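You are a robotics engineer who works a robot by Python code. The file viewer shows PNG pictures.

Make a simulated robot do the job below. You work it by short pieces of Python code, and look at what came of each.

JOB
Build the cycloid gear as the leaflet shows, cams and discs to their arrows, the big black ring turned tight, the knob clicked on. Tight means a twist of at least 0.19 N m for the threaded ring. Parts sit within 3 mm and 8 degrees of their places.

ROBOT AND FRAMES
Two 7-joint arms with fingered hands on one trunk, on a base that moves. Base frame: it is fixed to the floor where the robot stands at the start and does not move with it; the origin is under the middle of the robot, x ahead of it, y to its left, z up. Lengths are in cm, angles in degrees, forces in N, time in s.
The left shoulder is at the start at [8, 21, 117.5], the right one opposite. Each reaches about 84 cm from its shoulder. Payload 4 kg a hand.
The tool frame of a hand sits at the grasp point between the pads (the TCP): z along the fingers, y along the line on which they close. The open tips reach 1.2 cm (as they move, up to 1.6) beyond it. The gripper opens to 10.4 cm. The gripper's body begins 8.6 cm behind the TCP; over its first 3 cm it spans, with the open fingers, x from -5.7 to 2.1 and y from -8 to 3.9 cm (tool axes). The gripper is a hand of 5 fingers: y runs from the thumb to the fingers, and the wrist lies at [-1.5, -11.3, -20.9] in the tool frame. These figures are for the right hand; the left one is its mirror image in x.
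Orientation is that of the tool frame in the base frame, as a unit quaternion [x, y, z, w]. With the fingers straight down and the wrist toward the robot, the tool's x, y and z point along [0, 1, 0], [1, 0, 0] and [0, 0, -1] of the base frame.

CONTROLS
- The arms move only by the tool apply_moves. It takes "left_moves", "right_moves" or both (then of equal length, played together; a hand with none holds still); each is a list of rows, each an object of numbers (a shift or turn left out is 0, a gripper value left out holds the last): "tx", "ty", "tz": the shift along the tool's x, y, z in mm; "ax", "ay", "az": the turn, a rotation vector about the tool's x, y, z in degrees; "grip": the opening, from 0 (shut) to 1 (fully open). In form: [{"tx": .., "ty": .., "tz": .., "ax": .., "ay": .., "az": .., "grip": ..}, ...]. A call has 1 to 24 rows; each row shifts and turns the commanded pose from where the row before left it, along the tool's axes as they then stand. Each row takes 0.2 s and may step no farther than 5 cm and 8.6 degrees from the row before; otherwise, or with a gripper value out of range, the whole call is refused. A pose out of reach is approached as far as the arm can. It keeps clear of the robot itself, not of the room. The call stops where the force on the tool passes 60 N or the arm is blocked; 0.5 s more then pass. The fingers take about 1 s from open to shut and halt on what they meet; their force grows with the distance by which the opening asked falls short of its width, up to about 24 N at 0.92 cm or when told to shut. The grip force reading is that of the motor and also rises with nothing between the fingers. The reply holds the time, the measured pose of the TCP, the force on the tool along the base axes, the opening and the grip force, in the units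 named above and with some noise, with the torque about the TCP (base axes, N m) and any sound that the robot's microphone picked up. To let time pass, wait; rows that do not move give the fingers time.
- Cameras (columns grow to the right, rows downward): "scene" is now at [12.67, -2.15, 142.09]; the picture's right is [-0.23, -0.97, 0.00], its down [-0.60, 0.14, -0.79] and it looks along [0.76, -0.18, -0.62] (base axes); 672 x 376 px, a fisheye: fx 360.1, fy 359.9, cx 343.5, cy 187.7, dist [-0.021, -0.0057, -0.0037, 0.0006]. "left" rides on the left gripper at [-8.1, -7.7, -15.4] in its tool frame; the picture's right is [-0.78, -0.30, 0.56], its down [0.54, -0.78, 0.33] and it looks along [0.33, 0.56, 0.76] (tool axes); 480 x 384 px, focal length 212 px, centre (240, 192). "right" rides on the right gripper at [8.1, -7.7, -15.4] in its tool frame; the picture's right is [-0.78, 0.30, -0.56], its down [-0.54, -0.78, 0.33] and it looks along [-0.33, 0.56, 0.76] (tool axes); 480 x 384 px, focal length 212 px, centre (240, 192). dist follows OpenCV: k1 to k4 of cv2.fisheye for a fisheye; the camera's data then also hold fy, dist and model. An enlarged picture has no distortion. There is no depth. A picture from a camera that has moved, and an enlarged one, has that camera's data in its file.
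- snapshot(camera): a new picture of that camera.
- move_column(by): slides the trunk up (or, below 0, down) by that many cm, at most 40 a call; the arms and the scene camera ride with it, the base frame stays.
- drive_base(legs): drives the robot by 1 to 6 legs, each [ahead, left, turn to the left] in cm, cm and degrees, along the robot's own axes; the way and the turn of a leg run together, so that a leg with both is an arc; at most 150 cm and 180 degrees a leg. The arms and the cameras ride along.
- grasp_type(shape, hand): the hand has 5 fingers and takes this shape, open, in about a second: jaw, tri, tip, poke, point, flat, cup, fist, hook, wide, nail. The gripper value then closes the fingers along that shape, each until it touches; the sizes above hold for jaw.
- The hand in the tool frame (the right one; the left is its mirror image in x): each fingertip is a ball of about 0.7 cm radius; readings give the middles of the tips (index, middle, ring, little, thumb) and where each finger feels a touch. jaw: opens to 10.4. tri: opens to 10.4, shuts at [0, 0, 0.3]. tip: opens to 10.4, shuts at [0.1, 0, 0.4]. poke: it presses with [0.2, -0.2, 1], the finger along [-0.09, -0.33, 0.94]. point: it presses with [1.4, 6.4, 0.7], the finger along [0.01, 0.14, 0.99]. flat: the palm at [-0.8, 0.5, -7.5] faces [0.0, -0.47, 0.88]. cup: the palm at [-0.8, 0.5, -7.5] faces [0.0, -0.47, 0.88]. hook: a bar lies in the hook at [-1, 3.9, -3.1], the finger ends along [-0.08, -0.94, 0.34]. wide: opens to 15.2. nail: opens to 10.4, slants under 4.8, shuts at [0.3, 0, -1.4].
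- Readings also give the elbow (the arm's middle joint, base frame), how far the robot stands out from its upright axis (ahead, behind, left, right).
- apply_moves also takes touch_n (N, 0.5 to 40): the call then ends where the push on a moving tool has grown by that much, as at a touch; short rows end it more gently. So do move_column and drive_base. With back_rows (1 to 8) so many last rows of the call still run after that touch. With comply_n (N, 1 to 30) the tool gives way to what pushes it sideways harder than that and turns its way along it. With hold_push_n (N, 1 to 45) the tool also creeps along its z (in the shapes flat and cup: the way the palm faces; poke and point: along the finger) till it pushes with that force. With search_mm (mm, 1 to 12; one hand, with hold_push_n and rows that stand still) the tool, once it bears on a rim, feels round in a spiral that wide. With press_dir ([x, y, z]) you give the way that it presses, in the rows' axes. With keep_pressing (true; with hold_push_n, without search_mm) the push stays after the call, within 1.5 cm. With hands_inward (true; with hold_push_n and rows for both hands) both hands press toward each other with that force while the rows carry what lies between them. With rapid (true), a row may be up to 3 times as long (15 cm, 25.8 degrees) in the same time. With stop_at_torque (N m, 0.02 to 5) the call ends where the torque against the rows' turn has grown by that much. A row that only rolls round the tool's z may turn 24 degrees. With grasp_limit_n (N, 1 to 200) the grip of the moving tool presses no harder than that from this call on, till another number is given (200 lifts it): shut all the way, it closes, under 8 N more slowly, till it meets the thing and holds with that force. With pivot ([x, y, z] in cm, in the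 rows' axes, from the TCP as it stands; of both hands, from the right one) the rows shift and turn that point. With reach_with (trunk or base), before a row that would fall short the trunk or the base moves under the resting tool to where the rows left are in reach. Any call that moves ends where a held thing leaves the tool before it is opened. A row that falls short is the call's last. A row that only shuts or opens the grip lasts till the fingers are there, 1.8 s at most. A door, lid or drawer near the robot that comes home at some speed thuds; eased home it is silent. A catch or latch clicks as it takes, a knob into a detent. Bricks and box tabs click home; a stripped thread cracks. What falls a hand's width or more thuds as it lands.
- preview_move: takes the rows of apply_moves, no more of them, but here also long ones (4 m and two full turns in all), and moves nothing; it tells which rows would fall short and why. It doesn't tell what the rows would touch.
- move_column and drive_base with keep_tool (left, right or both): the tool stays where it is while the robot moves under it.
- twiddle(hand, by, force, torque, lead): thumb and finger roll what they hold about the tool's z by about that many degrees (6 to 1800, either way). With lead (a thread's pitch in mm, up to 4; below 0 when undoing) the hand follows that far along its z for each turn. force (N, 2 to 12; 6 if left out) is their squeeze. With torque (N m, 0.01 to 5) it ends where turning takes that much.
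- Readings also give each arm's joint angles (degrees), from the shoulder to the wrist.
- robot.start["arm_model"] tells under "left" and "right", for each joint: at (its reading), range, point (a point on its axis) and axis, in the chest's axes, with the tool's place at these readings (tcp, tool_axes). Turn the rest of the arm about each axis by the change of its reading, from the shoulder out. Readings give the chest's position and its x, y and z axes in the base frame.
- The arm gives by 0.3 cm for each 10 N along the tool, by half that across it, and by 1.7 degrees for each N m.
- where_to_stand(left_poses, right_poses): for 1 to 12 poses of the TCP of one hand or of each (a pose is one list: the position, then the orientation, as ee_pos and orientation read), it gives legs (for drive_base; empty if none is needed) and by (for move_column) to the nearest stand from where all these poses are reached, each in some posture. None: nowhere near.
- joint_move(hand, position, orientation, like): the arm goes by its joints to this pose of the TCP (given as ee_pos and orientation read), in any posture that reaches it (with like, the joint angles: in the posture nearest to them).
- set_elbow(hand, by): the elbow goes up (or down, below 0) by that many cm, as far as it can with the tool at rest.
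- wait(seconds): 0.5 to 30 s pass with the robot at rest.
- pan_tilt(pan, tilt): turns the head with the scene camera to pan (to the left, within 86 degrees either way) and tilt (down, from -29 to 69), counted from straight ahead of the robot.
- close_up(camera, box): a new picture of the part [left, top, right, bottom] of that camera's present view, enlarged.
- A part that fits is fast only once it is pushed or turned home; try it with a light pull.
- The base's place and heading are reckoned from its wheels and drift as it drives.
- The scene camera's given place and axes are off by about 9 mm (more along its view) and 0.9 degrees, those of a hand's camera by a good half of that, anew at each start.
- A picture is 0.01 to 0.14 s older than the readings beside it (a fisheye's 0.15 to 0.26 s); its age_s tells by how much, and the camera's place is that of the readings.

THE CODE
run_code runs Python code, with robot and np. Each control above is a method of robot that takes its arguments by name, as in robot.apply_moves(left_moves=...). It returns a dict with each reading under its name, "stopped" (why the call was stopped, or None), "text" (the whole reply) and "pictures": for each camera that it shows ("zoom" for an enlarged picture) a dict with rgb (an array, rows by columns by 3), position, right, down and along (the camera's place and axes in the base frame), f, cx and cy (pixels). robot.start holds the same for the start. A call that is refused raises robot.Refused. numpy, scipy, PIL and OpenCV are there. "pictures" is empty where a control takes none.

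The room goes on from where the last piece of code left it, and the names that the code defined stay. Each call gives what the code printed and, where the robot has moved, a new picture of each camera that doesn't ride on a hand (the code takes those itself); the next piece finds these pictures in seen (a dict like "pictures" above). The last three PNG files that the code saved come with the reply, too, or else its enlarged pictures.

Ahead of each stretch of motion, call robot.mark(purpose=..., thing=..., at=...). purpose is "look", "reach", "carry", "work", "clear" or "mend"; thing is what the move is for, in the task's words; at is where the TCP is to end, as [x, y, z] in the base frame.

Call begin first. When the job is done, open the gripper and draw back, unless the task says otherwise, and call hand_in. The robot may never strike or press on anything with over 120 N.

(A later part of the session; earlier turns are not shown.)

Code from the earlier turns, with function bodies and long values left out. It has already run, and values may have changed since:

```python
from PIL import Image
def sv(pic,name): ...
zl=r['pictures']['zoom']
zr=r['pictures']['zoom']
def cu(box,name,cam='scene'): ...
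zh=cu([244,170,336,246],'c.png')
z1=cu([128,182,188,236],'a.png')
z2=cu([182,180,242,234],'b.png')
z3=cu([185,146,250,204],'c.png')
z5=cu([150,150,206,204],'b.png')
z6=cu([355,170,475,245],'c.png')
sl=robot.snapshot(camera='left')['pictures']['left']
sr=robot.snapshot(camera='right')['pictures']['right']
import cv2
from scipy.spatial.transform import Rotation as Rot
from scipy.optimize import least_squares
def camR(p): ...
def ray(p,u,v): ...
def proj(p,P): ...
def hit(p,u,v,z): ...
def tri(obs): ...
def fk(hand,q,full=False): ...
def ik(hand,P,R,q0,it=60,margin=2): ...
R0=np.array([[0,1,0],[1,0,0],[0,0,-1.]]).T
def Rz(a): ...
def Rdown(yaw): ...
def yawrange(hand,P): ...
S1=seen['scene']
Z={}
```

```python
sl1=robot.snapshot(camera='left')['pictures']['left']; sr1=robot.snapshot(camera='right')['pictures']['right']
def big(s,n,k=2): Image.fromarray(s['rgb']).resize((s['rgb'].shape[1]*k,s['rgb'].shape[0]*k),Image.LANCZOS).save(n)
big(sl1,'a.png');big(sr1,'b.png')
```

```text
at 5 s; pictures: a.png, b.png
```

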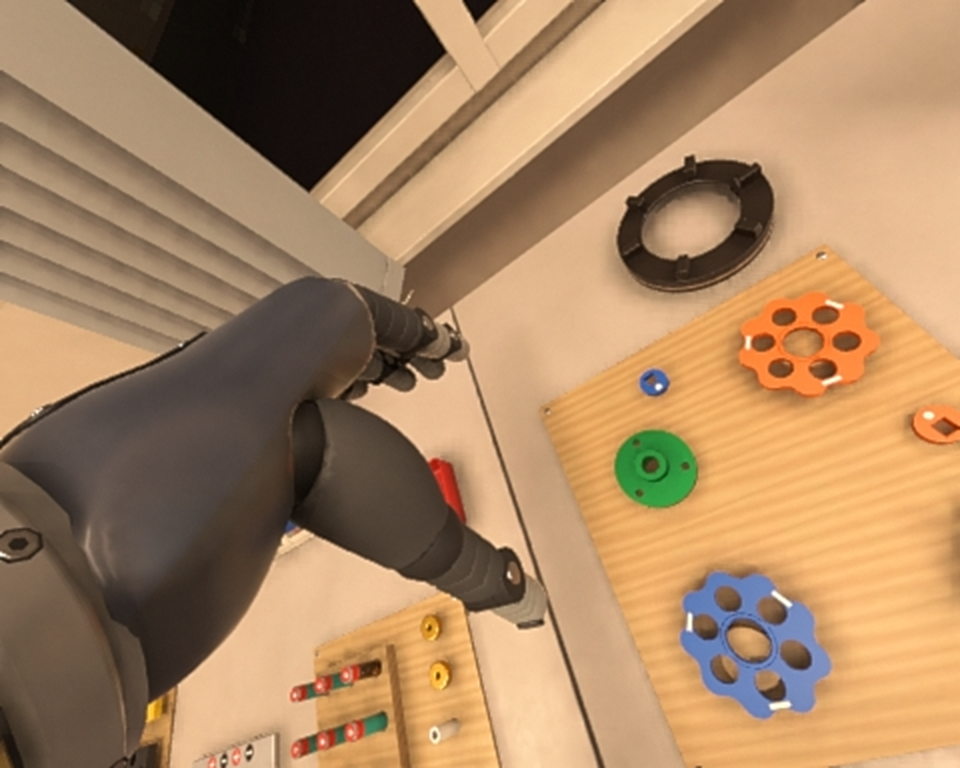

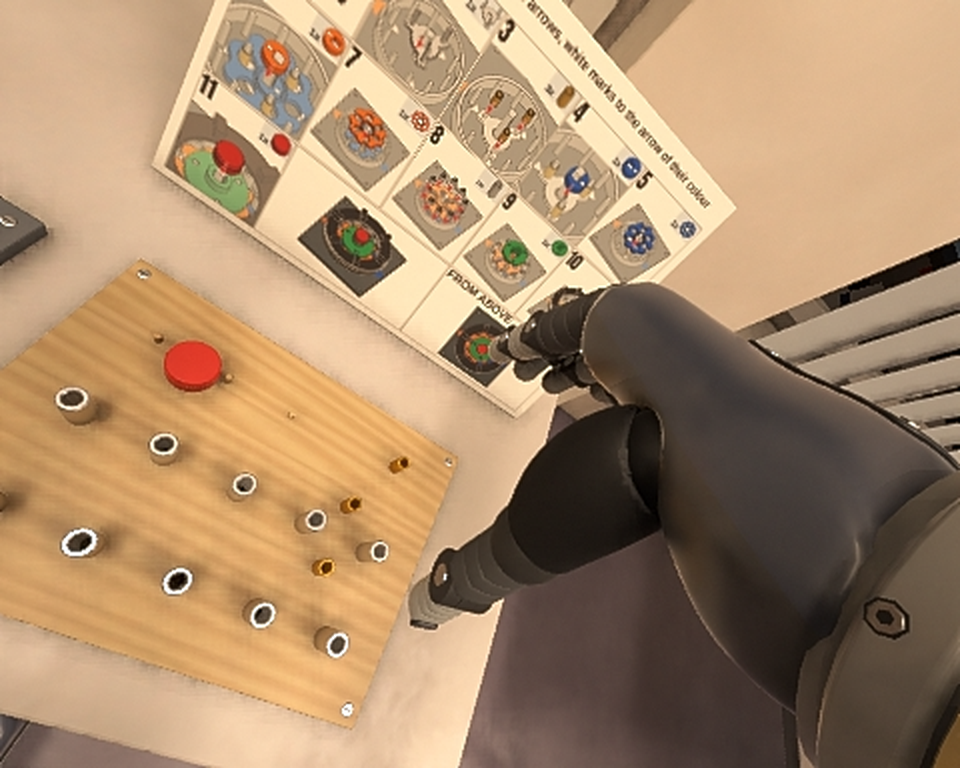

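```python
Z['l1a']=cu([260,70,480,260],'a.png','left');Z['l1b']=cu([290,200,460,384],'b.png','left');Z['r1a']=cu([0,100,240,370],'c.png','right')
print(Z['l1a']['rgb'].shape)
```

```text
a.png 2.02 times; it has an f, cx and cy of its own 428.4 -5.1 246.6
b.png 2.09 times; it has an f, cx and cy of its own 442.3 -20.9 -16.7
c.png 1.42 times; it has an f, cx and cy of its own 301.4 341.3 130.8
(384, 480, 3)
at 5 s; pictures: a.png, b.png, c.png
```

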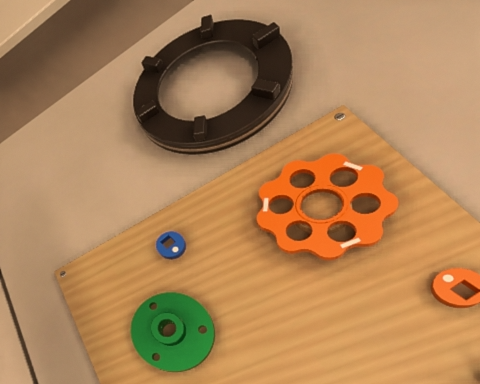

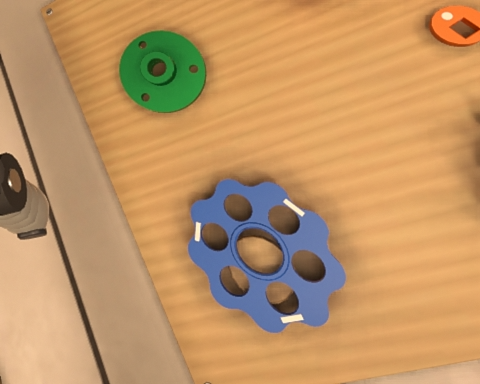

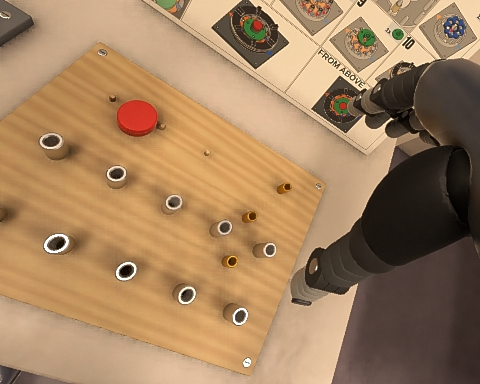

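```python
OBS=[]  # (pic, cam, stand, name, u, v, sigma_px)
def add(pic,cam,stand,d,k=1,s=1.2):
    for n,(u,v) in d.items(): OBS.append((pic,cam,stand,n,u/k,v/k,s/k))
def seq(pre,l): return {pre+str(i):x for i,x in enumerate(l) if x is not None}
add(zl,'scene',0,dict(Lnl=(59,523),Lnr=(480,525),Lfl=(266,267),Lfr=(584,267)))
add(zh,'scene',0,dict(Pnl=(76,507),Pfl=(174,191),Pnr=(583,510),Pfr=(612,191),shaft=(345,208),**seq('pin',[(327,177),(422,176),(492,212),(515,269),(475,333),(386,373),(280,373),(207,332),(193,269),(240,212)])),s=1.5)
add(zr,'scene',0,dict(Rnl=(300,407),Rnr=(626,408),Rfl=(299,268),Rfr=(572,269)))
add(z2,'scene',0,dict(Lnr=(446,550),odot=(483,196),cp0=(343,242),cp1=(215,322),cp2=(362,330)),s=1.5)
add(z3,'scene',0,dict(Lfr=(635,212),bdot=(157,253),odot=(439,437),om0=(357,242),om1=(526,251),om2=(382,335)),s=1.5)
add(z1,'scene',0,dict(bm0=(242,282),bm1=(438,290),bm2=(241,408)),s=1.5)
add(z5,'scene',0,dict(Lfl=(251,202),gh0=(234,373),gh1=(368,365),ghub=(302,319)),s=1.5)
add(z6,'scene',0,dict(Rfr=(563,213),**seq('sn',[(85,388),(208,388),(331,390),(455,390),(580,391)]),**seq('sf',[(81,295),(197,295),(313,295),(429,295),(546,295)]),**seq('bu',[(489,219),(464,283),(491,352)])),s=1.5)
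add(sl,'left',0,dict(Lnl=(523,299),Lnr=(779,183),Lfl=(501,146),Lfr=(689,21),Pnl=(854,134),Pfl=(789,45)),k=2)
add(sr,'right',0,dict(Pnr=(248,107),Pfr=(363,84),Rnl=(293,175),Rnr=(486,382),Rfl=(411,125),Rfr=(555,293)),k=2)
add(Z['h'],'scene',1,dict(Pfl=(95,101),Pfr=(586,100),Pnl=(54,569),Pnr=(617,570)))
add(Z['h2'],'scene',1,dict(shaft=(326,243),**seq('pin',[(262,113),(400,113),(514,182),(562,299),(521,423),(401,503),(250,503),(132,423),(94,299),(146,182)])),s=1.5)
add(Z['R'],'scene',1,dict(Rfl=(37,190),Rfr=(466,190),Rnl=(72,479),Rnr=(578,480),**seq('sf',[(129,304),(218,303),(308,304),(398,304),(488,304)]),**seq('sn',[(146,401),(240,402),(334,402),(429,402),(524,402)]),**seq('bu',[(426,213),(414,279),(442,349)])),s=1)
add(Z['L'],'scene',1,dict(Lfl=(234,127),Lfr=(628,126),Lnl=(55,544),Lnr=(565,545)),s=1)
add(Z['car'],'scene',1,dict(odot=(455,101),cp0=(281,270),cp1=(120,432),cp2=(338,447)),s=1.5)
add(Z['bd'],'scene',1,dict(bm0=(224,242),bm1=(510,257),bm2=(265,485)),s=1.5)
add(Z['od'],'scene',1,dict(om0=(230,239),om1=(478,255),om2=(297,422),Lfr=(618,149),odot=(406,602)),s=1.5)
add(Z['gr'],'scene',1,dict(Lfl=(132,140),bdot=(492,231),gh0=(166,487),gh1=(357,471),gh2=(291,351),ghub=(248,406)),s=1.5)
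add(Z['l1a'],'left',1,dict(Lfr=(339,116),Lfl=(62,273),bdot=(175,249),odot=(448,278),om0=(265,205),om1=(353,166),om2=(350,243),gh2=(153,305),gh1=(202,329),gh0=(156,357),ghub=(167,328)),s=1)
add(Z['l1b'],'left',1,dict(bm0=(198,232),bm1=(294,207),bm2=(292,319)),s=1)
add(sr1,'right',1,dict(Rfl=(143,273),Rfr=(449,462),Rnr=(347,709),Pfr=(6,220),**seq('sf',[(72,399),(163,445),(244,485),(316,520),(379,551)]),**seq('sn',[None,(80,542),(177,581),(262,614),(337,644)]),**seq('bu',[(403,463),(354,503),(326,567)])),k=2)
CAL={c:np.zeros(6) for c in('scene','left','right')}
def corr(p,cam,cal=None):
    c=(cal or CAL)[cam];R=camR(p);R2=R@Rot.from_rotvec(np.radians(c[3:])).as_matrix()
    q=dict(p);q['position']=np.asarray(p['position'])+R@c[:3];q['right'],q['down'],q['along']=R2.T;return q
GROUPS=[['Lnl','Lnr','Lfl','Lfr','Rnl','Rnr','Rfl','Rfr'],['Pnl','Pfl','Pnr','Pfr'],['pin%d'%i for i in range(10)],['sn%d'%i for i in range(5)]+['sf%d'%i for i in range(5)],['bu0','bu1','bu2'],['cp0','cp1','cp2'],['bm0','bm1','bm2','om0','om1','om2'],['gh0','gh1','gh2'],['odot','bdot']]
EXTRA=[]
def BA(verbose=True):
    global CAL,LM,JIT
    names=sorted({o[3] for o in OBS});ni={n:i for i,n in enumerate(names)}
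    X0=[]
    for n in names:
        if 'LM' in globals() and n in LM: X0.append(LM[n]);continue
        ob=[(o[0],o[4],o[5]) for o in OBS if o[3]==n]
        X0.append(hit(*ob[-1],84))
    keyf=lambda o:(o[1],)+tuple(np.round(o[0]['position'],2))
    keys=sorted({keyf(o) for o in OBS});ki={k:i for i,k in enumerate(keys)}
    cams=['scene','left','right']
    Rs=np.array([camR(o[0]) for o in OBS]);Ps=np.array([o[0]['position'] for o in OBS])
    ci=np.array([cams.index(o[1]) for o in OBS]);st=np.array([o[2] for o in OBS]);li=np.array([ni[o[3]] for o in OBS]);kk=np.array([ki[keyf(o)] for o in OBS])
    uv=np.array([[(o[4]-o[0]['cx'])/o[0]['f'],(o[5]-o[0]['cy'])/o[0]['f']] for o in OBS]);w=np.array([o[0]['f']/o[6] for o in OBS])
    nk=len(keys)
    def res(x):
        cal=x[:18].reshape(3,6);dr=x[18:21];jit=x[21:21+6*nk].reshape(nk,6);X=x[21+6*nk:].reshape(-1,3)
        Xo=X[li].copy();m=st==0
        Xo[m]=(Xo[m]-[43,4,0])@Rz(dr[2]).T+[43+dr[0],4+dr[1],0]
        c=np.einsum('nij,ni->nj',Rs,Xo-Ps)-cal[ci,:3]-jit[kk,:3]
        c=Rot.from_rotvec(np.radians(cal[ci,3:]+jit[kk,3:])).inv().apply(c)
        r=((c[:,:2]/c[:,2:]-uv)*w[:,None]).ravel()
        pr=[cal[0]/[.5,.5,.9,.6,.6,.6],cal[1]/[.3,.3,.5,.35,.35,.35],cal[2]/[.3,.3,.5,.35,.35,.35],dr/[1,1,1],(jit/[.04,.04,.04,.06,.06,.06]).ravel()]
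        for g in GROUPS:
            zz=np.array([X[ni[n],2] for n in g if n in ni])
            if len(zz): pr.append((zz-zz.mean())/0.01)
        for f in EXTRA: pr.append(np.atleast_1d(f(lambda n:X[ni[n]])))
        return np.concatenate([r]+pr)
    x0=np.r_[np.concatenate([CAL[c] for c in cams]),np.zeros(3+6*nk),np.ravel(X0)]
    s=least_squares(res,x0,loss='soft_l1',f_scale=2)
    x=s.x;CAL={c:x[6*i:6*i+6] for i,c in enumerate(cams)};X=x[21+6*nk:].reshape(-1,3);LM=dict(zip(names,X));JIT=dict(zip(keys,x[21:21+6*nk].reshape(nk,6)))
    cov=np.linalg.inv(s.jac.T@s.jac);sd=np.sqrt(np.diag(cov))
    r=res(x)[:2*len(OBS)].reshape(-1,2)
    if verbose:
        print('rms',np.sqrt((r**2).mean()),'drift',x[18:21])
        for i,c in enumerate(cams):print(c,CAL[c],sd[6*i:6*i+6])
        for o,e in zip(OBS,r):
            if np.abs(e).max()>2.5:print('out',o[1:4],e)
    return dict(zip(names,sd[21+6*nk:].reshape(-1,3)))
sd=BA()
for n in LM:print(n,LM[n],sd[n])
```

```text
rms 0.47874166683296754 drift [-0.14 -0.08  0.09]
scene [ 0.08 -0.31 -0.87  0.11 -0.22  1.13] [0.24 0.23 0.24 0.12 0.14 0.14]
left [ 0.    0.25  0.05 -0.07 -0.13 -0.74] [0.27 0.23 0.32 0.17 0.23 0.19]
right [ 0.1   0.08 -0.   -0.45  0.11  0.21] [0.23 0.22 0.34 0.19 0.2  0.18]
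out ('right', 0, 'Pfr') [-0.99 -5.45]
Lfl [120.3   35.81  81.23] [0.5  0.37 0.46]
Lfr [111.72   4.07  81.23] [0.42 0.25 0.46]
Lnl [85.7  45.18 81.23] [0.31 0.38 0.46]
Lnr [77.17 13.41 81.23] [0.24 0.23 0.46]
Pfl [93.3   1.54 81.95] [0.31 0.23 0.46]
Pfr [ 88.8  -15.19  81.95] [0.29 0.25 0.46]
Pnl [76.54  6.04 81.95] [0.23 0.22 0.46]
Pnr [ 72.03 -10.71  81.95] [0.21 0.24 0.46]
Rfl [ 89.11 -22.8   81.23] [0.29 0.28 0.46]
Rfr [ 81.31 -51.63  81.23] [0.29 0.43 0.46]
Rnl [ 68.89 -17.38  81.23] [0.21 0.26 0.46]
Rnr [ 61.15 -46.22  81.23] [0.22 0.4  0.46]
bdot [112.34  24.43  82.24] [0.43 0.3  0.46]
bm0 [94.02 37.67 83.33] [0.33 0.34 0.45]
bm1 [91.68 30.51 83.33] [0.31 0.3  0.45]
bm2 [86.69 36.13 83.33] [0.29 0.32 0.45]
bu0 [ 79.36 -46.08  83.36] [0.27 0.4  0.45]
bu1 [ 75.09 -42.61  83.36] [0.25 0.37 0.45]
bu2 [ 70.23 -41.61  83.36] [0.23 0.37 0.45]
cp0 [88.96 16.27 86.  ] [0.29 0.25 0.44]
cp1 [85.46 20.35 86.  ] [0.28 0.26 0.44]
cp2 [83.71 15.33 86.  ] [0.26 0.24 0.44]
gh0 [105.19  33.73  82.03] [0.39 0.33 0.46]
gh1 [104.36  28.44  82.03] [0.38 0.31 0.46]
gh2 [109.37  30.35  82.03] [0.41 0.32 0.46]
ghub [106.24  30.8   83.48] [0.4  0.32 0.46]
odot [95.61 12.23 82.24] [0.32 0.24 0.46]
om0 [109.13  15.66  83.33] [0.4  0.26 0.45]
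om1 [106.54   8.6   83.33] [0.38 0.25 0.45]
om2 [101.75  14.35  83.33] [0.35 0.25 0.45]
pin0 [88.46 -4.31 85.17] [0.28 0.23 0.44]
pin1 [87.54 -7.77 85.17] [0.27 0.23 0.44]
pin2 [ 84.76 -10.    85.17] [0.26 0.23 0.44]
pin3 [ 81.22 -10.2   85.17] [0.24 0.23 0.44]
pin4 [78.21 -8.25 85.17] [0.23 0.23 0.44]
pin5 [76.93 -4.93 85.17] [0.23 0.22 0.44]
pin6 [77.86 -1.46 85.17] [0.23 0.22 0.44]
pin7 [80.64  0.81 85.17] [0.24 0.22 0.44]
pin8 [84.23  1.01 85.17] [0.26 0.22 0.44]
pin9 [87.19 -0.95 85.17] [0.27 0.22 0.44]
sf0 [ 77.49 -23.83  84.71] [0.24 0.28 0.44]
sf1 [ 76.08 -29.1   84.71] [0.24 0.3  0.44]
sf2 [ 74.64 -34.39  84.71] [0.24 0.33 0.44]
sf3 [ 73.23 -39.68  84.71] [0.24 0.35 0.44]
sf4 [ 71.82 -44.96  84.71] [0.24 0.38 0.44]
shaft [82.64 -4.6  88.08] [0.26 0.22 0.44]
sn0 [ 71.28 -22.15  84.71] [0.22 0.27 0.44]
sn1 [ 69.84 -27.43  84.71] [0.21 0.29 0.44]
sn2 [ 68.4  -32.68  84.71] [0.21 0.32 0.44]
sn3 [ 66.99 -37.97  84.71] [0.22 0.34 0.44]
sn4 [ 65.56 -43.27  84.71] [0.22 0.37 0.44]
at 5 s; pictures: none, as the robot has not moved
```

```python
def setW():
    global OW,HD
    pins=np.array([LM['pin%d'%i] for i in range(10)])
    OW=np.r_[pins[:,:2].mean(0),0]
    d=(LM['Pfl']-LM['Pnl'])+(LM['Pfr']-LM['Pnr']);e=(LM['Pfl']-LM['Pfr'])+(LM['Pnl']-LM['Pnr'])
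    HD=(np.degrees(np.arctan2(d[1],d[0]))+np.degrees(np.arctan2(e[1],e[0]))-90)/2
setW();print(OW,HD)
def toW(P): return (np.asarray(P)-OW)@Rz(HD)
def toB(P): return np.asarray(P,float)@Rz(HD).T+OW
def ortho(p,cam,c,z,half,N=700,grid=1.0):
    q=corr(p,cam);s=2*half/N
    jj,ii=np.meshgrid(np.arange(N)+.5,np.arange(N)+.5)
    Pw=np.c_[(c[0]+half-ii*s).ravel(),(c[1]+half-jj*s).ravel(),np.full(N*N,z)]
    uv=proj(q,toB(Pw)).reshape(N,N,2).astype(np.float32)-.5
    im=cv2.remap(np.ascontiguousarray(p['rgb']),uv[...,0],uv[...,1],cv2.INTER_CUBIC)
    if grid:
        ov=im.copy()
        for k in np.arange(-20,21)*grid:
            x=int(round((half+k)/s));cv2.line(ov,(x,0),(x,N),(0,255,255) if k else (255,0,0),1);cv2.line(ov,(0,x),(N,x),(0,255,255) if k else (255,0,0),1)
        im=cv2.addWeighted(ov,.35,im,.65,0)
    return im
def svi(im,n): Image.fromarray(im).save(n)
def pol(P,c=(0,0)):
    d=np.asarray(P)[:2]-np.asarray(c)[:2];return round(float(np.hypot(*d)),2),round(float(np.degrees(np.arctan2(d[1],d[0]))),1)
for i in range(10):print(pol(toW(LM['pin%d'%i])),end=' ')
cc=toW(np.mean([LM['cp%d'%i] for i in range(3)],0));print('\ncarrier',cc,[pol(toW(LM['cp%d'%i]),cc) for i in range(3)])
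bc=toW(np.mean([LM['bm%d'%i] for i in range(3)],0));print('bdisc',bc,[pol(toW(LM['bm%d'%i]),bc) for i in range(3)])
oc=toW(np.mean([LM['om%d'%i] for i in range(3)],0));print('odisc',oc,[pol(toW(LM['om%d'%i]),oc) for i in range(3)])
gc=toW(np.mean([LM['gh%d'%i] for i in range(3)],0));print('green',gc,[pol(toW(LM['gh%d'%i]),gc) for i in range(3)])
# carrier top height: find where pins' feet and tops agree
q=corr(Z['car'],'scene')
for n,uv in(('cp0',(316,327)),('cp1',(164,484)),('cp2',(374,499))):
    d=ray(q,*uv);o=q['position'];t=((LM[n]-o)[:2]@d[:2])/(d[:2]@d[:2]);print(n,'foot z',(o+t*d)[2])
svi(ortho(Z['h'],'scene',(0,0),85.1,8),'a.png')
svi(ortho(Z['car'],'scene',cc,83.1,5),'b.png')
svi(ortho(Z['bd'],'scene',bc,83.33,6),'c.png')
```

```text
[82.7  -4.61  0.  ] -15.014250088706298
(5.76, 18.0) (5.78, -18.2) (5.77, -54.1) (5.79, -89.8) (5.79, -125.9) (5.78, -161.7) (5.78, 162.0) (5.79, 125.9) (5.82, 89.8) (5.79, 54.2) 
carrier [-2.45 22.04 86.  ] [(3.1, -4.7), (3.09, 115.8), (3.07, -124.6)]
bdisc [-2.38 40.13 83.33] [(4.34, 57.0), (4.35, -63.3), (4.32, 176.7)]
odisc [17.79 22.87 83.33] [(4.34, 55.0), (4.33, -65.3), (4.32, 175.0)]
green [13.62 40.35 82.03] [(3.1, 126.1), (3.09, -114.1), (3.1, 5.9)]
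cp0 foot z 83.02118732669271
cp1 foot z 83.00365839498778
cp2 foot z 82.95933833877922
at 5 s; pictures: a.png, b.png, c.png
```

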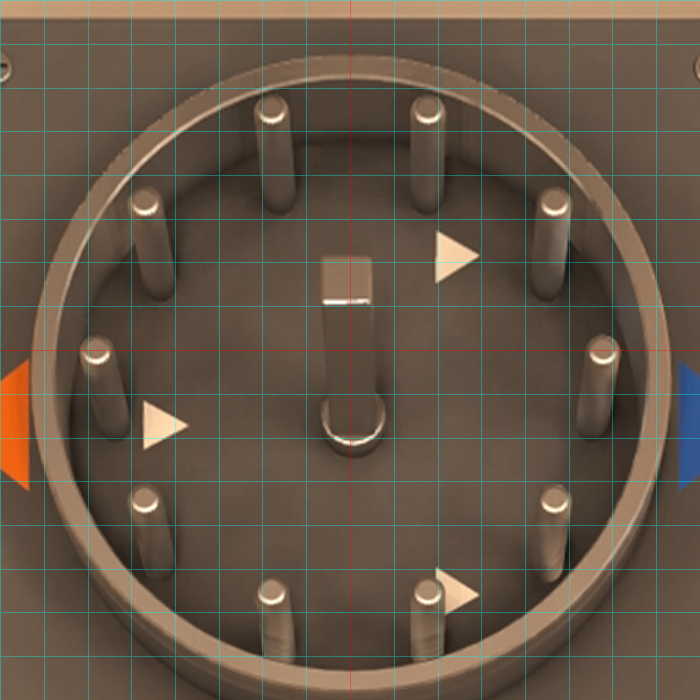

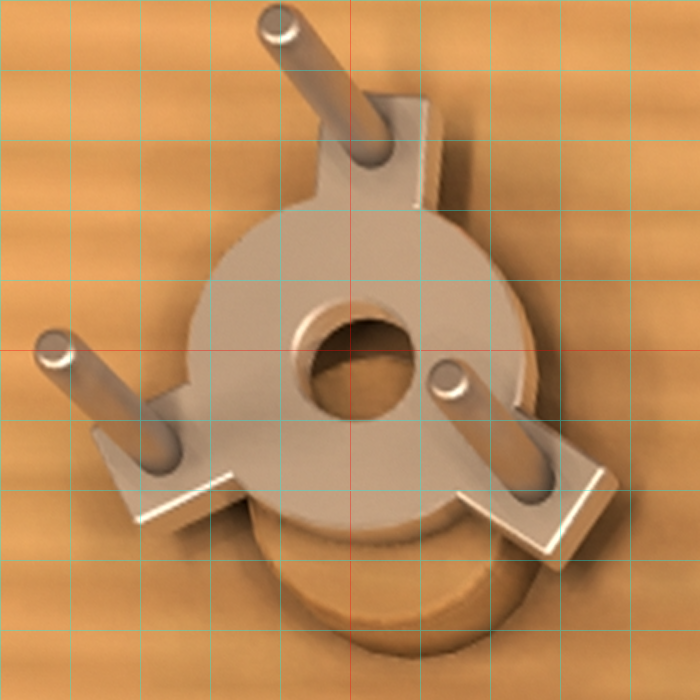

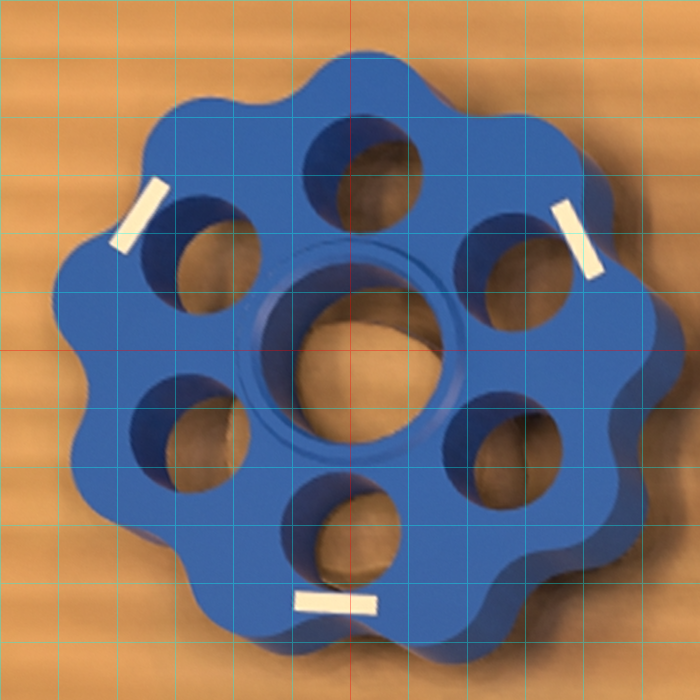

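```python
robot.mark(purpose='reach',thing='three-armed carrier',at=list(toB([cc[0],cc[1],82.8])))
r=robot.grasp_type(shape='tip',hand='left');ST=r
print(r['text'])
s=robot.snapshot(camera='left')['pictures']['left'];big(s,'a.png')
cu([0,0,110,110],'b.png');cu([550,60,672,180],'c.png')
```

```text
clock: 5.5
left_ee_pos: [102.33, 34.8, 113.43]
left_orientation: [0.786, 0.618, -0.001, 0.0]
left_contact_force: [-0.1, -0.1, 0.0]
left_moment: [0.0, -0.01, -0.03]
left_gripper_width: 9.77
left_finger_force: 0.1
left_shape: tip
left_fingertips: [[-0.03, 5.83, 0.18], [0.84, -0.4, -4.27], [2.53, -0.8, -5.03], [3.78, -0.9, -5.59], [0.04, -5.9, 0.18]]
left_joint angles: [71.8, 88.1, -49.9, 82.8, 77.2, -92.6, 5.7]
left_elbow: [70.5, 48.83, 115.12]
right_ee_pos: [74.64, -41.63, 102.79]
right_orientation: [0.786, 0.618, -0.002, -0.001]
right_contact_force: [0.2, -0.6, -0.5]
right_moment: [0.01, 0.02, -0.01]
right_gripper_width: 10.34
right_finger_force: 0.0
right_shape: jaw
right_fingertips: [[0.61, 5.84, 0.33], [-1.04, 5.86, 0.39], [-2.78, 5.91, 0.06], [-4.24, 5.66, -1.87], [-0.02, -5.89, 0.25]]
right_joint angles: [62.9, 49.6, -28.0, 115.4, 48.3, -115.4, 1.4]
right_elbow: [50.29, -39.83, 96.69]
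trunk travel left (down, up): [-55.0, 29.0]
robot x, y, heading: [43.22, 4.22, -13.5]
stands out: [56.7, 27.0, 55.8, 47.9]
chest position: [43.62, 4.06, 117.43]
chest axes: [[0.9716, -0.2366, -0.002], [0.2366, 0.9716, -0.0003], [0.0021, -0.0002, 1.0]]
head pan, tilt: [-0.1, 59.9]
b.png 0.99 times; it has an f, cx and cy of its own 356.9 765.1 765.1
c.png 2.25 times; it has an f, cx and cy of its own 809.1 -527.9 579.0
at 7 s; pictures: scene, a.png, b.png, c.png
```

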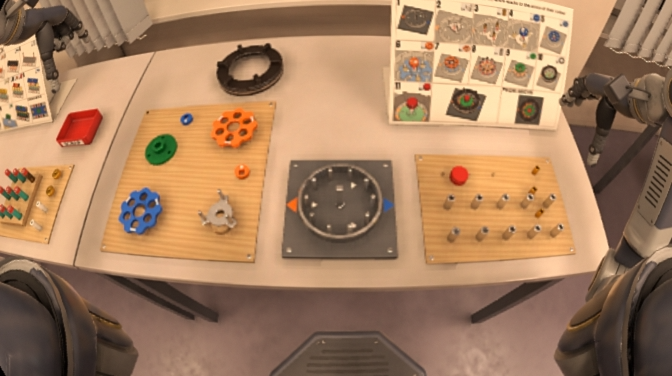

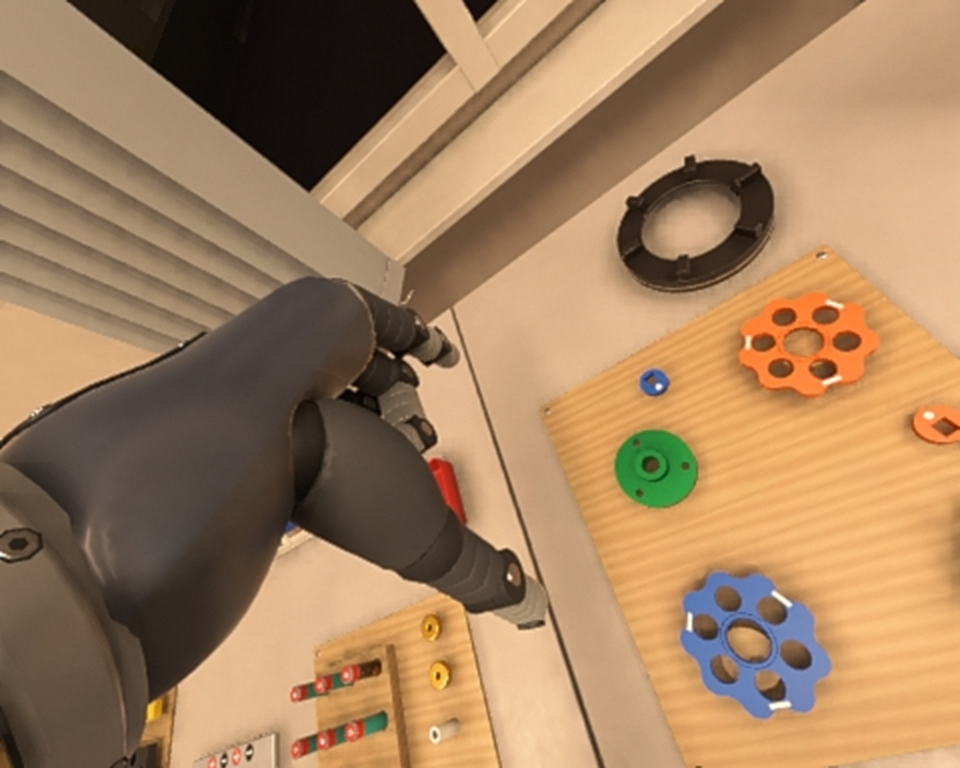

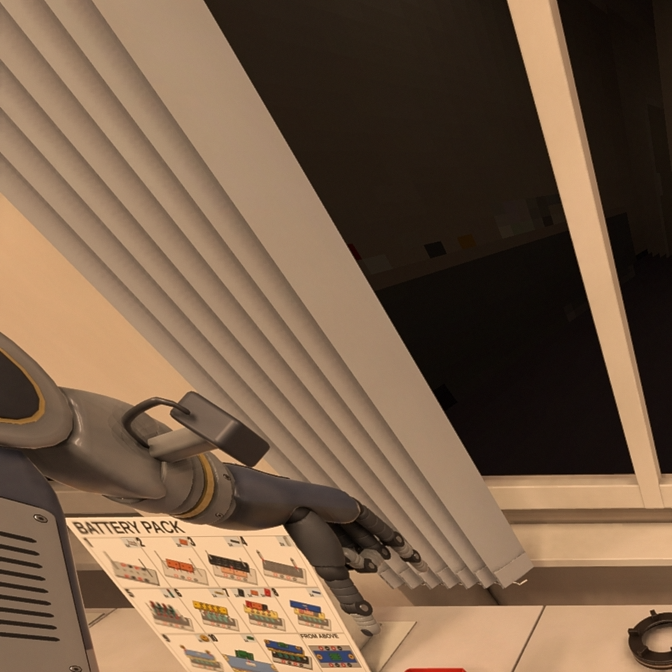

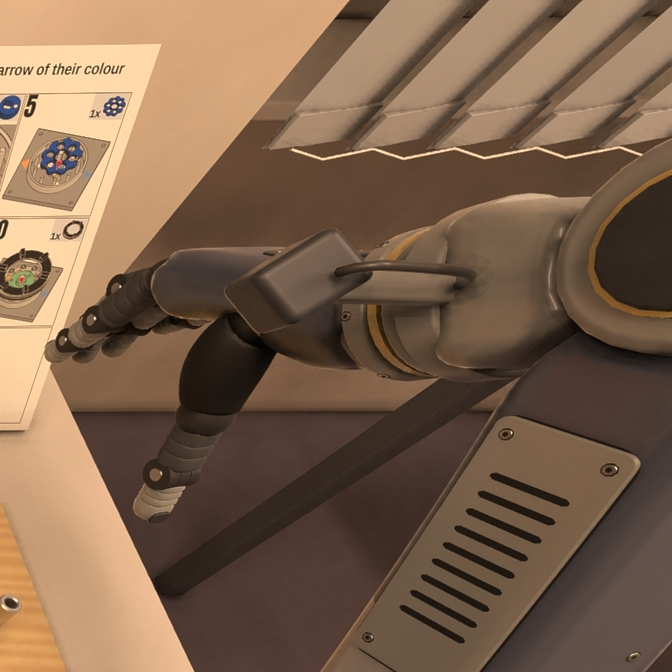

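```python
def poseof(r,h): return np.array(r[h+'_ee_pos'],float),Rot.from_quat(r[h+'_orientation']).as_matrix()
def draw_tips(pic,cam,r,h,name,extra=None,k=1):
    q=corr(pic,cam);P,R=poseof(r,h);im=np.ascontiguousarray(pic['rgb']).copy()
    if k!=1: im=cv2.resize(im,None,fx=k,fy=k,interpolation=cv2.INTER_CUBIC)
    for t in r[h+'_fingertips']:
        X=P+R@np.array(t);uv=proj(q,X)[0]*k;d=((X-q['position'])@q['along'])
        cv2.circle(im,(int(uv[0]*16-8),int(uv[1]*16-8)),int(16*k*0.7*q['f']/d),(0,255,0),1,cv2.LINE_AA,4)
    if extra is not None:
        for uv in proj(q,extra)*k: cv2.circle(im,(int(uv[0]*16-8),int(uv[1]*16-8)),20,(255,0,255),-1,cv2.LINE_AA,4)
    svi(im,name)
a=cu([160,130,300,330],'a.png','left');draw_tips(a,'left',ST,'left','a.png',k=2)
b=cu([28,5,98,95],'b.png');draw_tips(b,'scene',ST,'left','b.png')
c=cu([556,66,630,170],'c.png');draw_tips(c,'scene',ST,'right','c.png')
```

```text
a.png 1.92 times; it has an f, cx and cy of its own 407.0 259.2 119.0
b.png 2.87 times; it has an f, cx and cy of its own 1033.8 1552.6 952.2
c.png 4.21 times; it has an f, cx and cy of its own 1516.3 -1027.8 739.6
at 10 s; pictures: a.png, b.png, c.png
```

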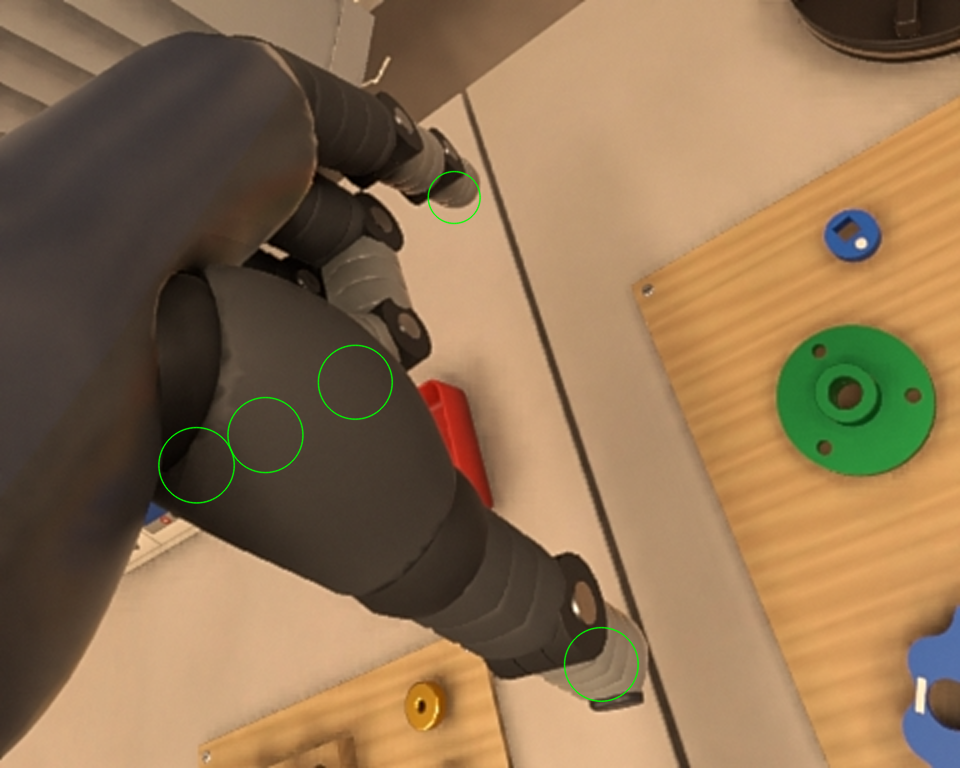

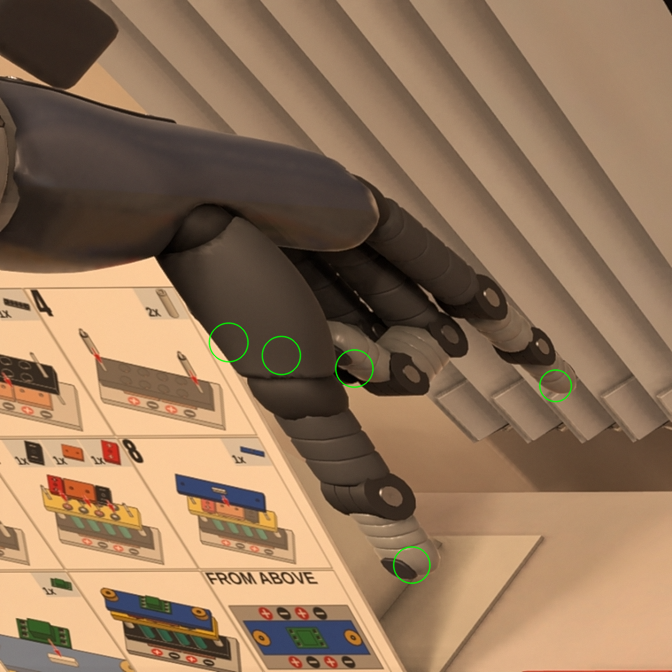

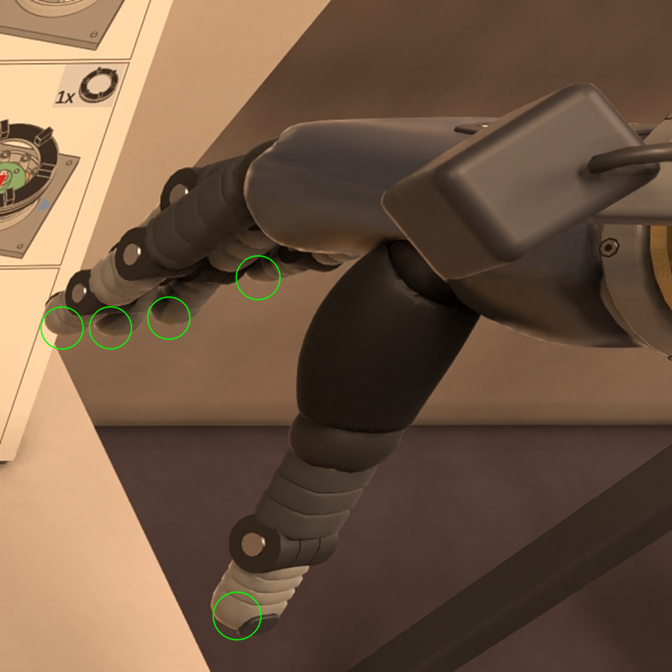

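```python
TIPOBS=[]
def addtip(pic,cam,r,h,i,uv,k=1,name=None):
    P,R=poseof(r,h);X=P+R@np.array(r[h+'_fingertips'][i]);n=name or 'tip%d'%len(TIPOBS);TIPOBS.append((n,X))
    OBS.append((pic,cam,1,n,uv[0]/k,uv[1]/k,2/k));LM[n]=X
    EXTRA.append(lambda g,n=n,X=X:(g(n)-X)/0.15)
addtip(a,'left',ST,'left',0,(457,184),2);addtip(a,'left',ST,'left',4,(610,665),2)
addtip(b,'scene',ST,'left',0,(557,376));addtip(b,'scene',ST,'left',4,(413,556))
addtip(c,'scene',ST,'right',0,(62,313));addtip(c,'scene',ST,'right',4,(240,606))
sd=BA();setW();print(OW,HD,LM['Lnr'],sd['Lnr'],LM['cp0'])
P,R=poseof(ST,'left')
for nm,u1,u2 in(('midPIP',(378,220),(449,335)),('midDIP',(409,327),(412,377)),('idxPIP',(403,120),(489,296)),('idxDIP',(452,148),(543,347)),('thumbIP',(584,600),(391,497))):
    X,e=tri([(corr(a,'left'),u1[0]/2,u1[1]/2),(corr(b,'scene'),*u2)]);print(nm,(X-P)@R,e)
from scipy.spatial.transform import Slerp
def RW(yaw,tilt=0,pitch=0): return Rz(HD+yaw)@R0@Rot.from_euler('y',tilt,degrees=True).as_matrix()@Rot.from_euler('x',pitch,degrees=True).as_matrix()
def rows_from(P,R,poses,grips=None):
    rows=[]
    for i,(P2,R2) in enumerate(poses):
        t=R.T@(P2-P)*10;av=np.degrees(Rot.from_matrix(R.T@R2).as_rotvec())
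        row=dict(tx=t[0],ty=t[1],tz=t[2],ax=av[0],ay=av[1],az=av[2])
        if grips is not None and grips[i] is not None: row['grip']=grips[i]
        rows.append({k:round(float(v),3) for k,v in row.items()});P,R=P2,R2
    return rows
def path(P,R,wps,v=3.6,w=7.5,blend=3.0,n=None,nmin=2):
    """wps: list of (P,R); rounded corners, eased start and end"""
    Ps=[P]+[np.asarray(x[0],float) for x in wps];Rs=[R]+[x[1] for x in wps]
    d=[max(np.linalg.norm(Ps[i+1]-Ps[i])/v,np.degrees(Rot.from_matrix(Rs[i].T@Rs[i+1]).magnitude())/w,1e-3) for i in range(len(wps))]
    T=np.r_[0,np.cumsum(d)];sl_=Slerp(T,Rot.from_matrix(Rs))
    def at(s): return np.array([np.interp(s,T,[p[k] for p in Ps]) for k in range(3)])
    def pos(s):
        for i in range(1,len(T)-1):
            ha=min(d[i-1]/2,blend/max(1e-6,np.linalg.norm(Ps[i]-Ps[i-1]))*d[i-1]);hb=min(d[i]/2,blend/max(1e-6,np.linalg.norm(Ps[i+1]-Ps[i]))*d[i])
            if T[i]-ha<s<T[i]+hb:
                u=(s-T[i]+ha)/(ha+hb);return (1-u)**2*at(T[i]-ha)+2*u*(1-u)*Ps[i]+u*u*at(T[i]+hb)
        return at(s)
    N=n or max(nmin,int(np.ceil(T[-1]+2)))
    k=np.arange(N);sp=np.minimum(np.minimum((k+1)/2.5,(N-k)/3.0),1);S=np.cumsum(sp)/sp.sum()*T[-1]
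    return [(pos(s),sl_(min(s,T[-1])).as_matrix()) for s in S]
def wpose(h,r=None):
    P,R=poseof(r or ST,h);y=(Rz(HD).T@R[:,1]);x=(Rz(HD).T@R[:,0])
    return toW(P),round(np.degrees(np.arctan2(y[1],y[0])),2),round(np.degrees(np.arcsin(x[2])),2),round(np.degrees(np.arcsin(y[2])),2)
def rep(h,r=None):
    r=r or ST;print(h,*wpose(h,r),'F',np.array(r[h+'_contact_force']),'M',r[h+'_moment'],'w',r[h+'_gripper_width'],'gf',r[h+'_finger_force'],'stop',r['stopped'],'t',r['clock'])
    base={'clock','trunk travel left (down, up)','robot x, y, heading','stands out','chest position','chest axes','head pan, tilt'}
    for l in r['text'].split('\n'):
        k=l.split(':')[0]
        if k in base or any(k==s+'_'+t for s in('left','right') for t in('ee_pos','orientation','contact_force','moment','gripper_width','finger_force','shape','fingertips','joint angles','elbow')): continue
        print('   |',l)
def plan(h,wps,grip=None,g0=0,**kw):
    P,R=poseof(ST,h);ps=path(P,R,wps,**kw)
    g=None if grip is None else [grip if i>=g0 else None for i in range(len(ps))]
    return rows_from(P,R,ps,g)
def run(h,rows,quiet=False,**kw):
    global ST
    for i in range(0,len(rows),24):
        ST=robot.apply_moves(**{h+'_moves':rows[i:i+24]},**kw)
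        if ST['stopped']:break
    if not quiet: rep(h)
    return ST
cc=toW(np.mean([LM['cp%d'%i] for i in range(3)],0));print(cc,[pol(toW(LM['cp%d'%i]),cc) for i in range(3)])
rows=plan('left',[(toB([cc[0]+.5,cc[1],91]),RW(-94.5,-8))],grip=0.62);print(len(rows))
print(robot.preview_move(left_moves=rows)['text'])
```

```text
rms 0.47074083880725653 drift [ 0.16 -0.06  0.07]
scene [ 0.07  0.02 -0.8   0.16 -0.25  1.13] [0.2  0.14 0.11 0.11 0.12 0.1 ]
left [-0.07  0.43  0.31 -0.11 -0.16 -0.76] [0.13 0.14 0.2  0.16 0.22 0.15]
right [ 0.    0.26  0.26 -0.44  0.11  0.2 ] [0.18 0.17 0.25 0.17 0.19 0.16]
out ('right', 0, 'Pfr') [-0.93 -5.46]
[82.71 -4.55  0.  ] -14.987506021987109 [77.13 13.56 80.68] [0.14 0.12 0.32] [89.   16.45 85.48]
midPIP [ 0.42  3.51 -3.07] [0.06, 0.06]
midDIP [ 0.35  0.64 -3.05] [0.08, 0.08]
idxPIP [-1.47  4.58 -3.97] [0.05, 0.05]
idxDIP [-1.1   5.46 -1.48] [0.08, 0.08]
thumbIP [-0.95 -5.2  -1.93] [0.07, 0.07]
[-2.46 22.17 85.48] [(3.12, -4.7), (3.11, 115.8), (3.09, -124.6)]
15
every row is in reach
left fingertips at the last pose, as now bent (base frame): [[84.5, 11.7, 90.9], [88.0, 16.9, 95.6], [89.8, 16.8, 96.1], [90.9, 16.5, 96.7], [88.5, 22.8, 90.9]]
at 12 s; pictures: scene
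```

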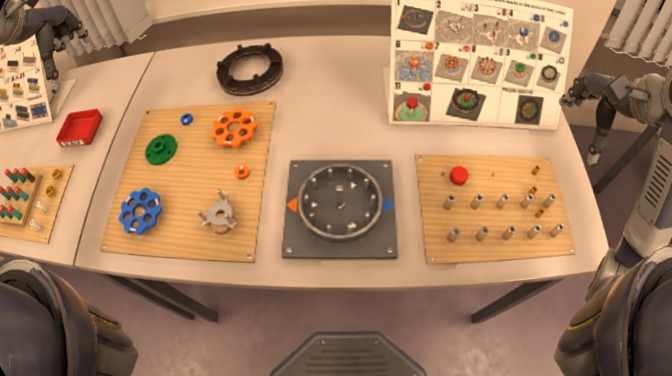

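```python
def dirv(a): return np.array([np.cos(np.radians(a)),np.sin(np.radians(a)),0])
zc=LM['cp0'][2]-3.0-0.25   # middle of carrier plate
Gc=np.r_[cc[:2],zc]+0.7*dirv(-124.5)
Rc=RW(-124.5,-10)
Pg=toB(Gc)-Rc@np.array([0,0,0.25])
robot.mark(purpose='reach',thing='three-armed carrier',at=list(Pg))
rows=plan('left',[(Pg+[0,0,7.5],Rc)],grip=0.74);print(len(rows))
pv=robot.preview_move(left_moves=rows)['text'];print(pv)
if pv.startswith('every'):
    run('left',rows);print(ST['left_fingertips'],ST['left_joint angles'],ST['left_elbow'])
    s2=robot.snapshot(camera='left')['pictures']['left'];big(s2,'a.png')
```

```text
19
every row is in reach
left fingertips at the last pose, as now bent (base frame): [[81.1, 13.1, 89.8], [86.8, 15.7, 94.5], [88.3, 14.7, 95.0], [89.1, 13.8, 95.5], [90.0, 20.7, 89.8]]
left [-2.86 21.44 90.02] -124.38 -9.96 0.03 F [-0.2  0.  -0.2] M [0.01, -0.01, 0.01] w 7.53 gf 0.1 stop None t 17.0
   | left joints allow a turn about the tool's z of: [100.0, -230.0]
[[0.01, 4.57, 0.35], [0.87, -0.38, -4.7], [2.48, -0.67, -5.54], [3.58, -0.82, -6.09], [0.0, -4.66, 0.33]] [53.7, 73.2, -85.9, 84.7, 109.7, -103.2, -87.1] [77.15, 42.92, 108.6]
at 17 s; pictures: scene, a.png
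```

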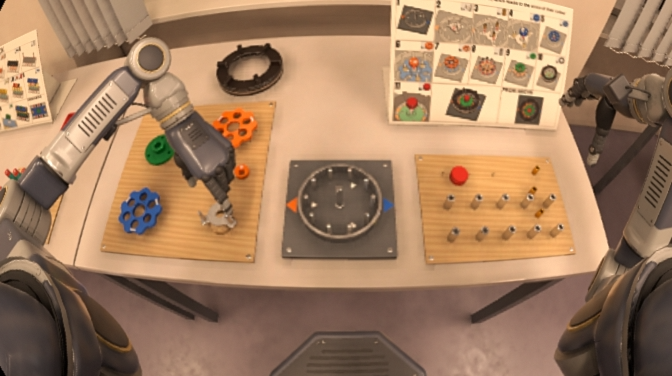

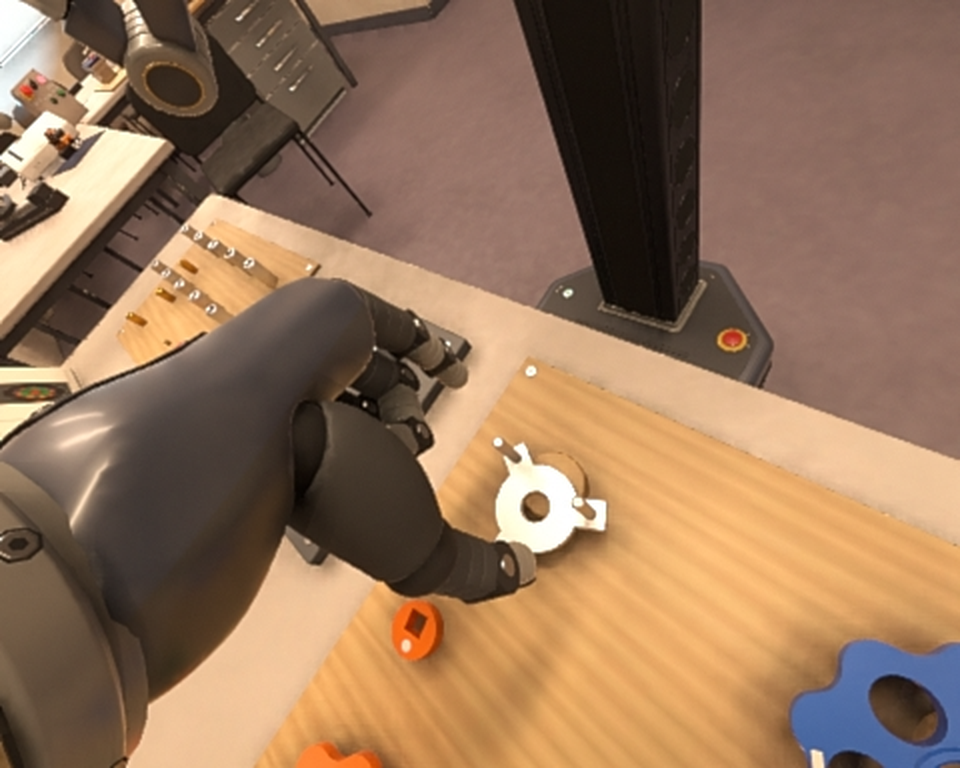

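```python
a=cu([195,150,335,290],'a.png','left');big(a,'a.png')
b=cu([190,165,255,240],'b.png')
def overlay(pic,cam,pts,name,k=1,tips=None,lines=None):
    q=corr(pic,cam);im=np.ascontiguousarray(pic['rgb']).copy()
    if k!=1: im=cv2.resize(im,None,fx=k,fy=k,interpolation=cv2.INTER_CUBIC)
    if pts is not None and len(pts):
      for uv in proj(q,pts)*k:
        if np.abs(uv).max()<5000: cv2.circle(im,(int(uv[0]*16-8),int(uv[1]*16-8)),28,(255,0,255),-1,cv2.LINE_AA,4)
    for L in lines or []:
        uv=proj(q,L)*k
        if np.abs(uv).max()<5000: cv2.polylines(im,[(uv*16-8).astype(np.int32)],False,(0,255,255),1,cv2.LINE_AA,4)
    if tips:
        P,R=poseof(ST,tips)
        for t in [ST[tips+'_fingertips'][i] for i in(0,4)]:
            X=P+R@np.array(t);uv=proj(q,X)[0]*k;d=((X-q['position'])@q['along'])
            cv2.circle(im,(int(uv[0]*16-8),int(uv[1]*16-8)),int(16*k*0.7*q['f']/d),(0,255,0),1,cv2.LINE_AA,4)
    svi(im,name)
pts=np.array(list(LM.values()))
overlay(a,'left',pts,'a.png',2,'left');overlay(b,'scene',pts,'b.png',1,'left')
print(proj(corr(a,'left'),[LM[n] for n in('cp0','cp1','cp2','Lnr')])*2)
print(proj(corr(s2,'left'),[LM[n] for n in('odot','Pfl','Rnl','Pnl')])*2)
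```

```text
a.png 2.74 times; it has an f, cx and cy of its own 581.4 171.4 115.2
b.png 6.96 times; it has an f, cx and cy of its own 2506.8 1227.4 223.8
[[360.   667.73]
 [629.06 549.22]
 [410.15 388.08]
 [496.3  192.45]]
[[413.16 642.11]
 [315.78 537.94]
 [312.08 266.85]
 [450.41 345.5 ]]
at 17 s; pictures: a.png, b.png
```

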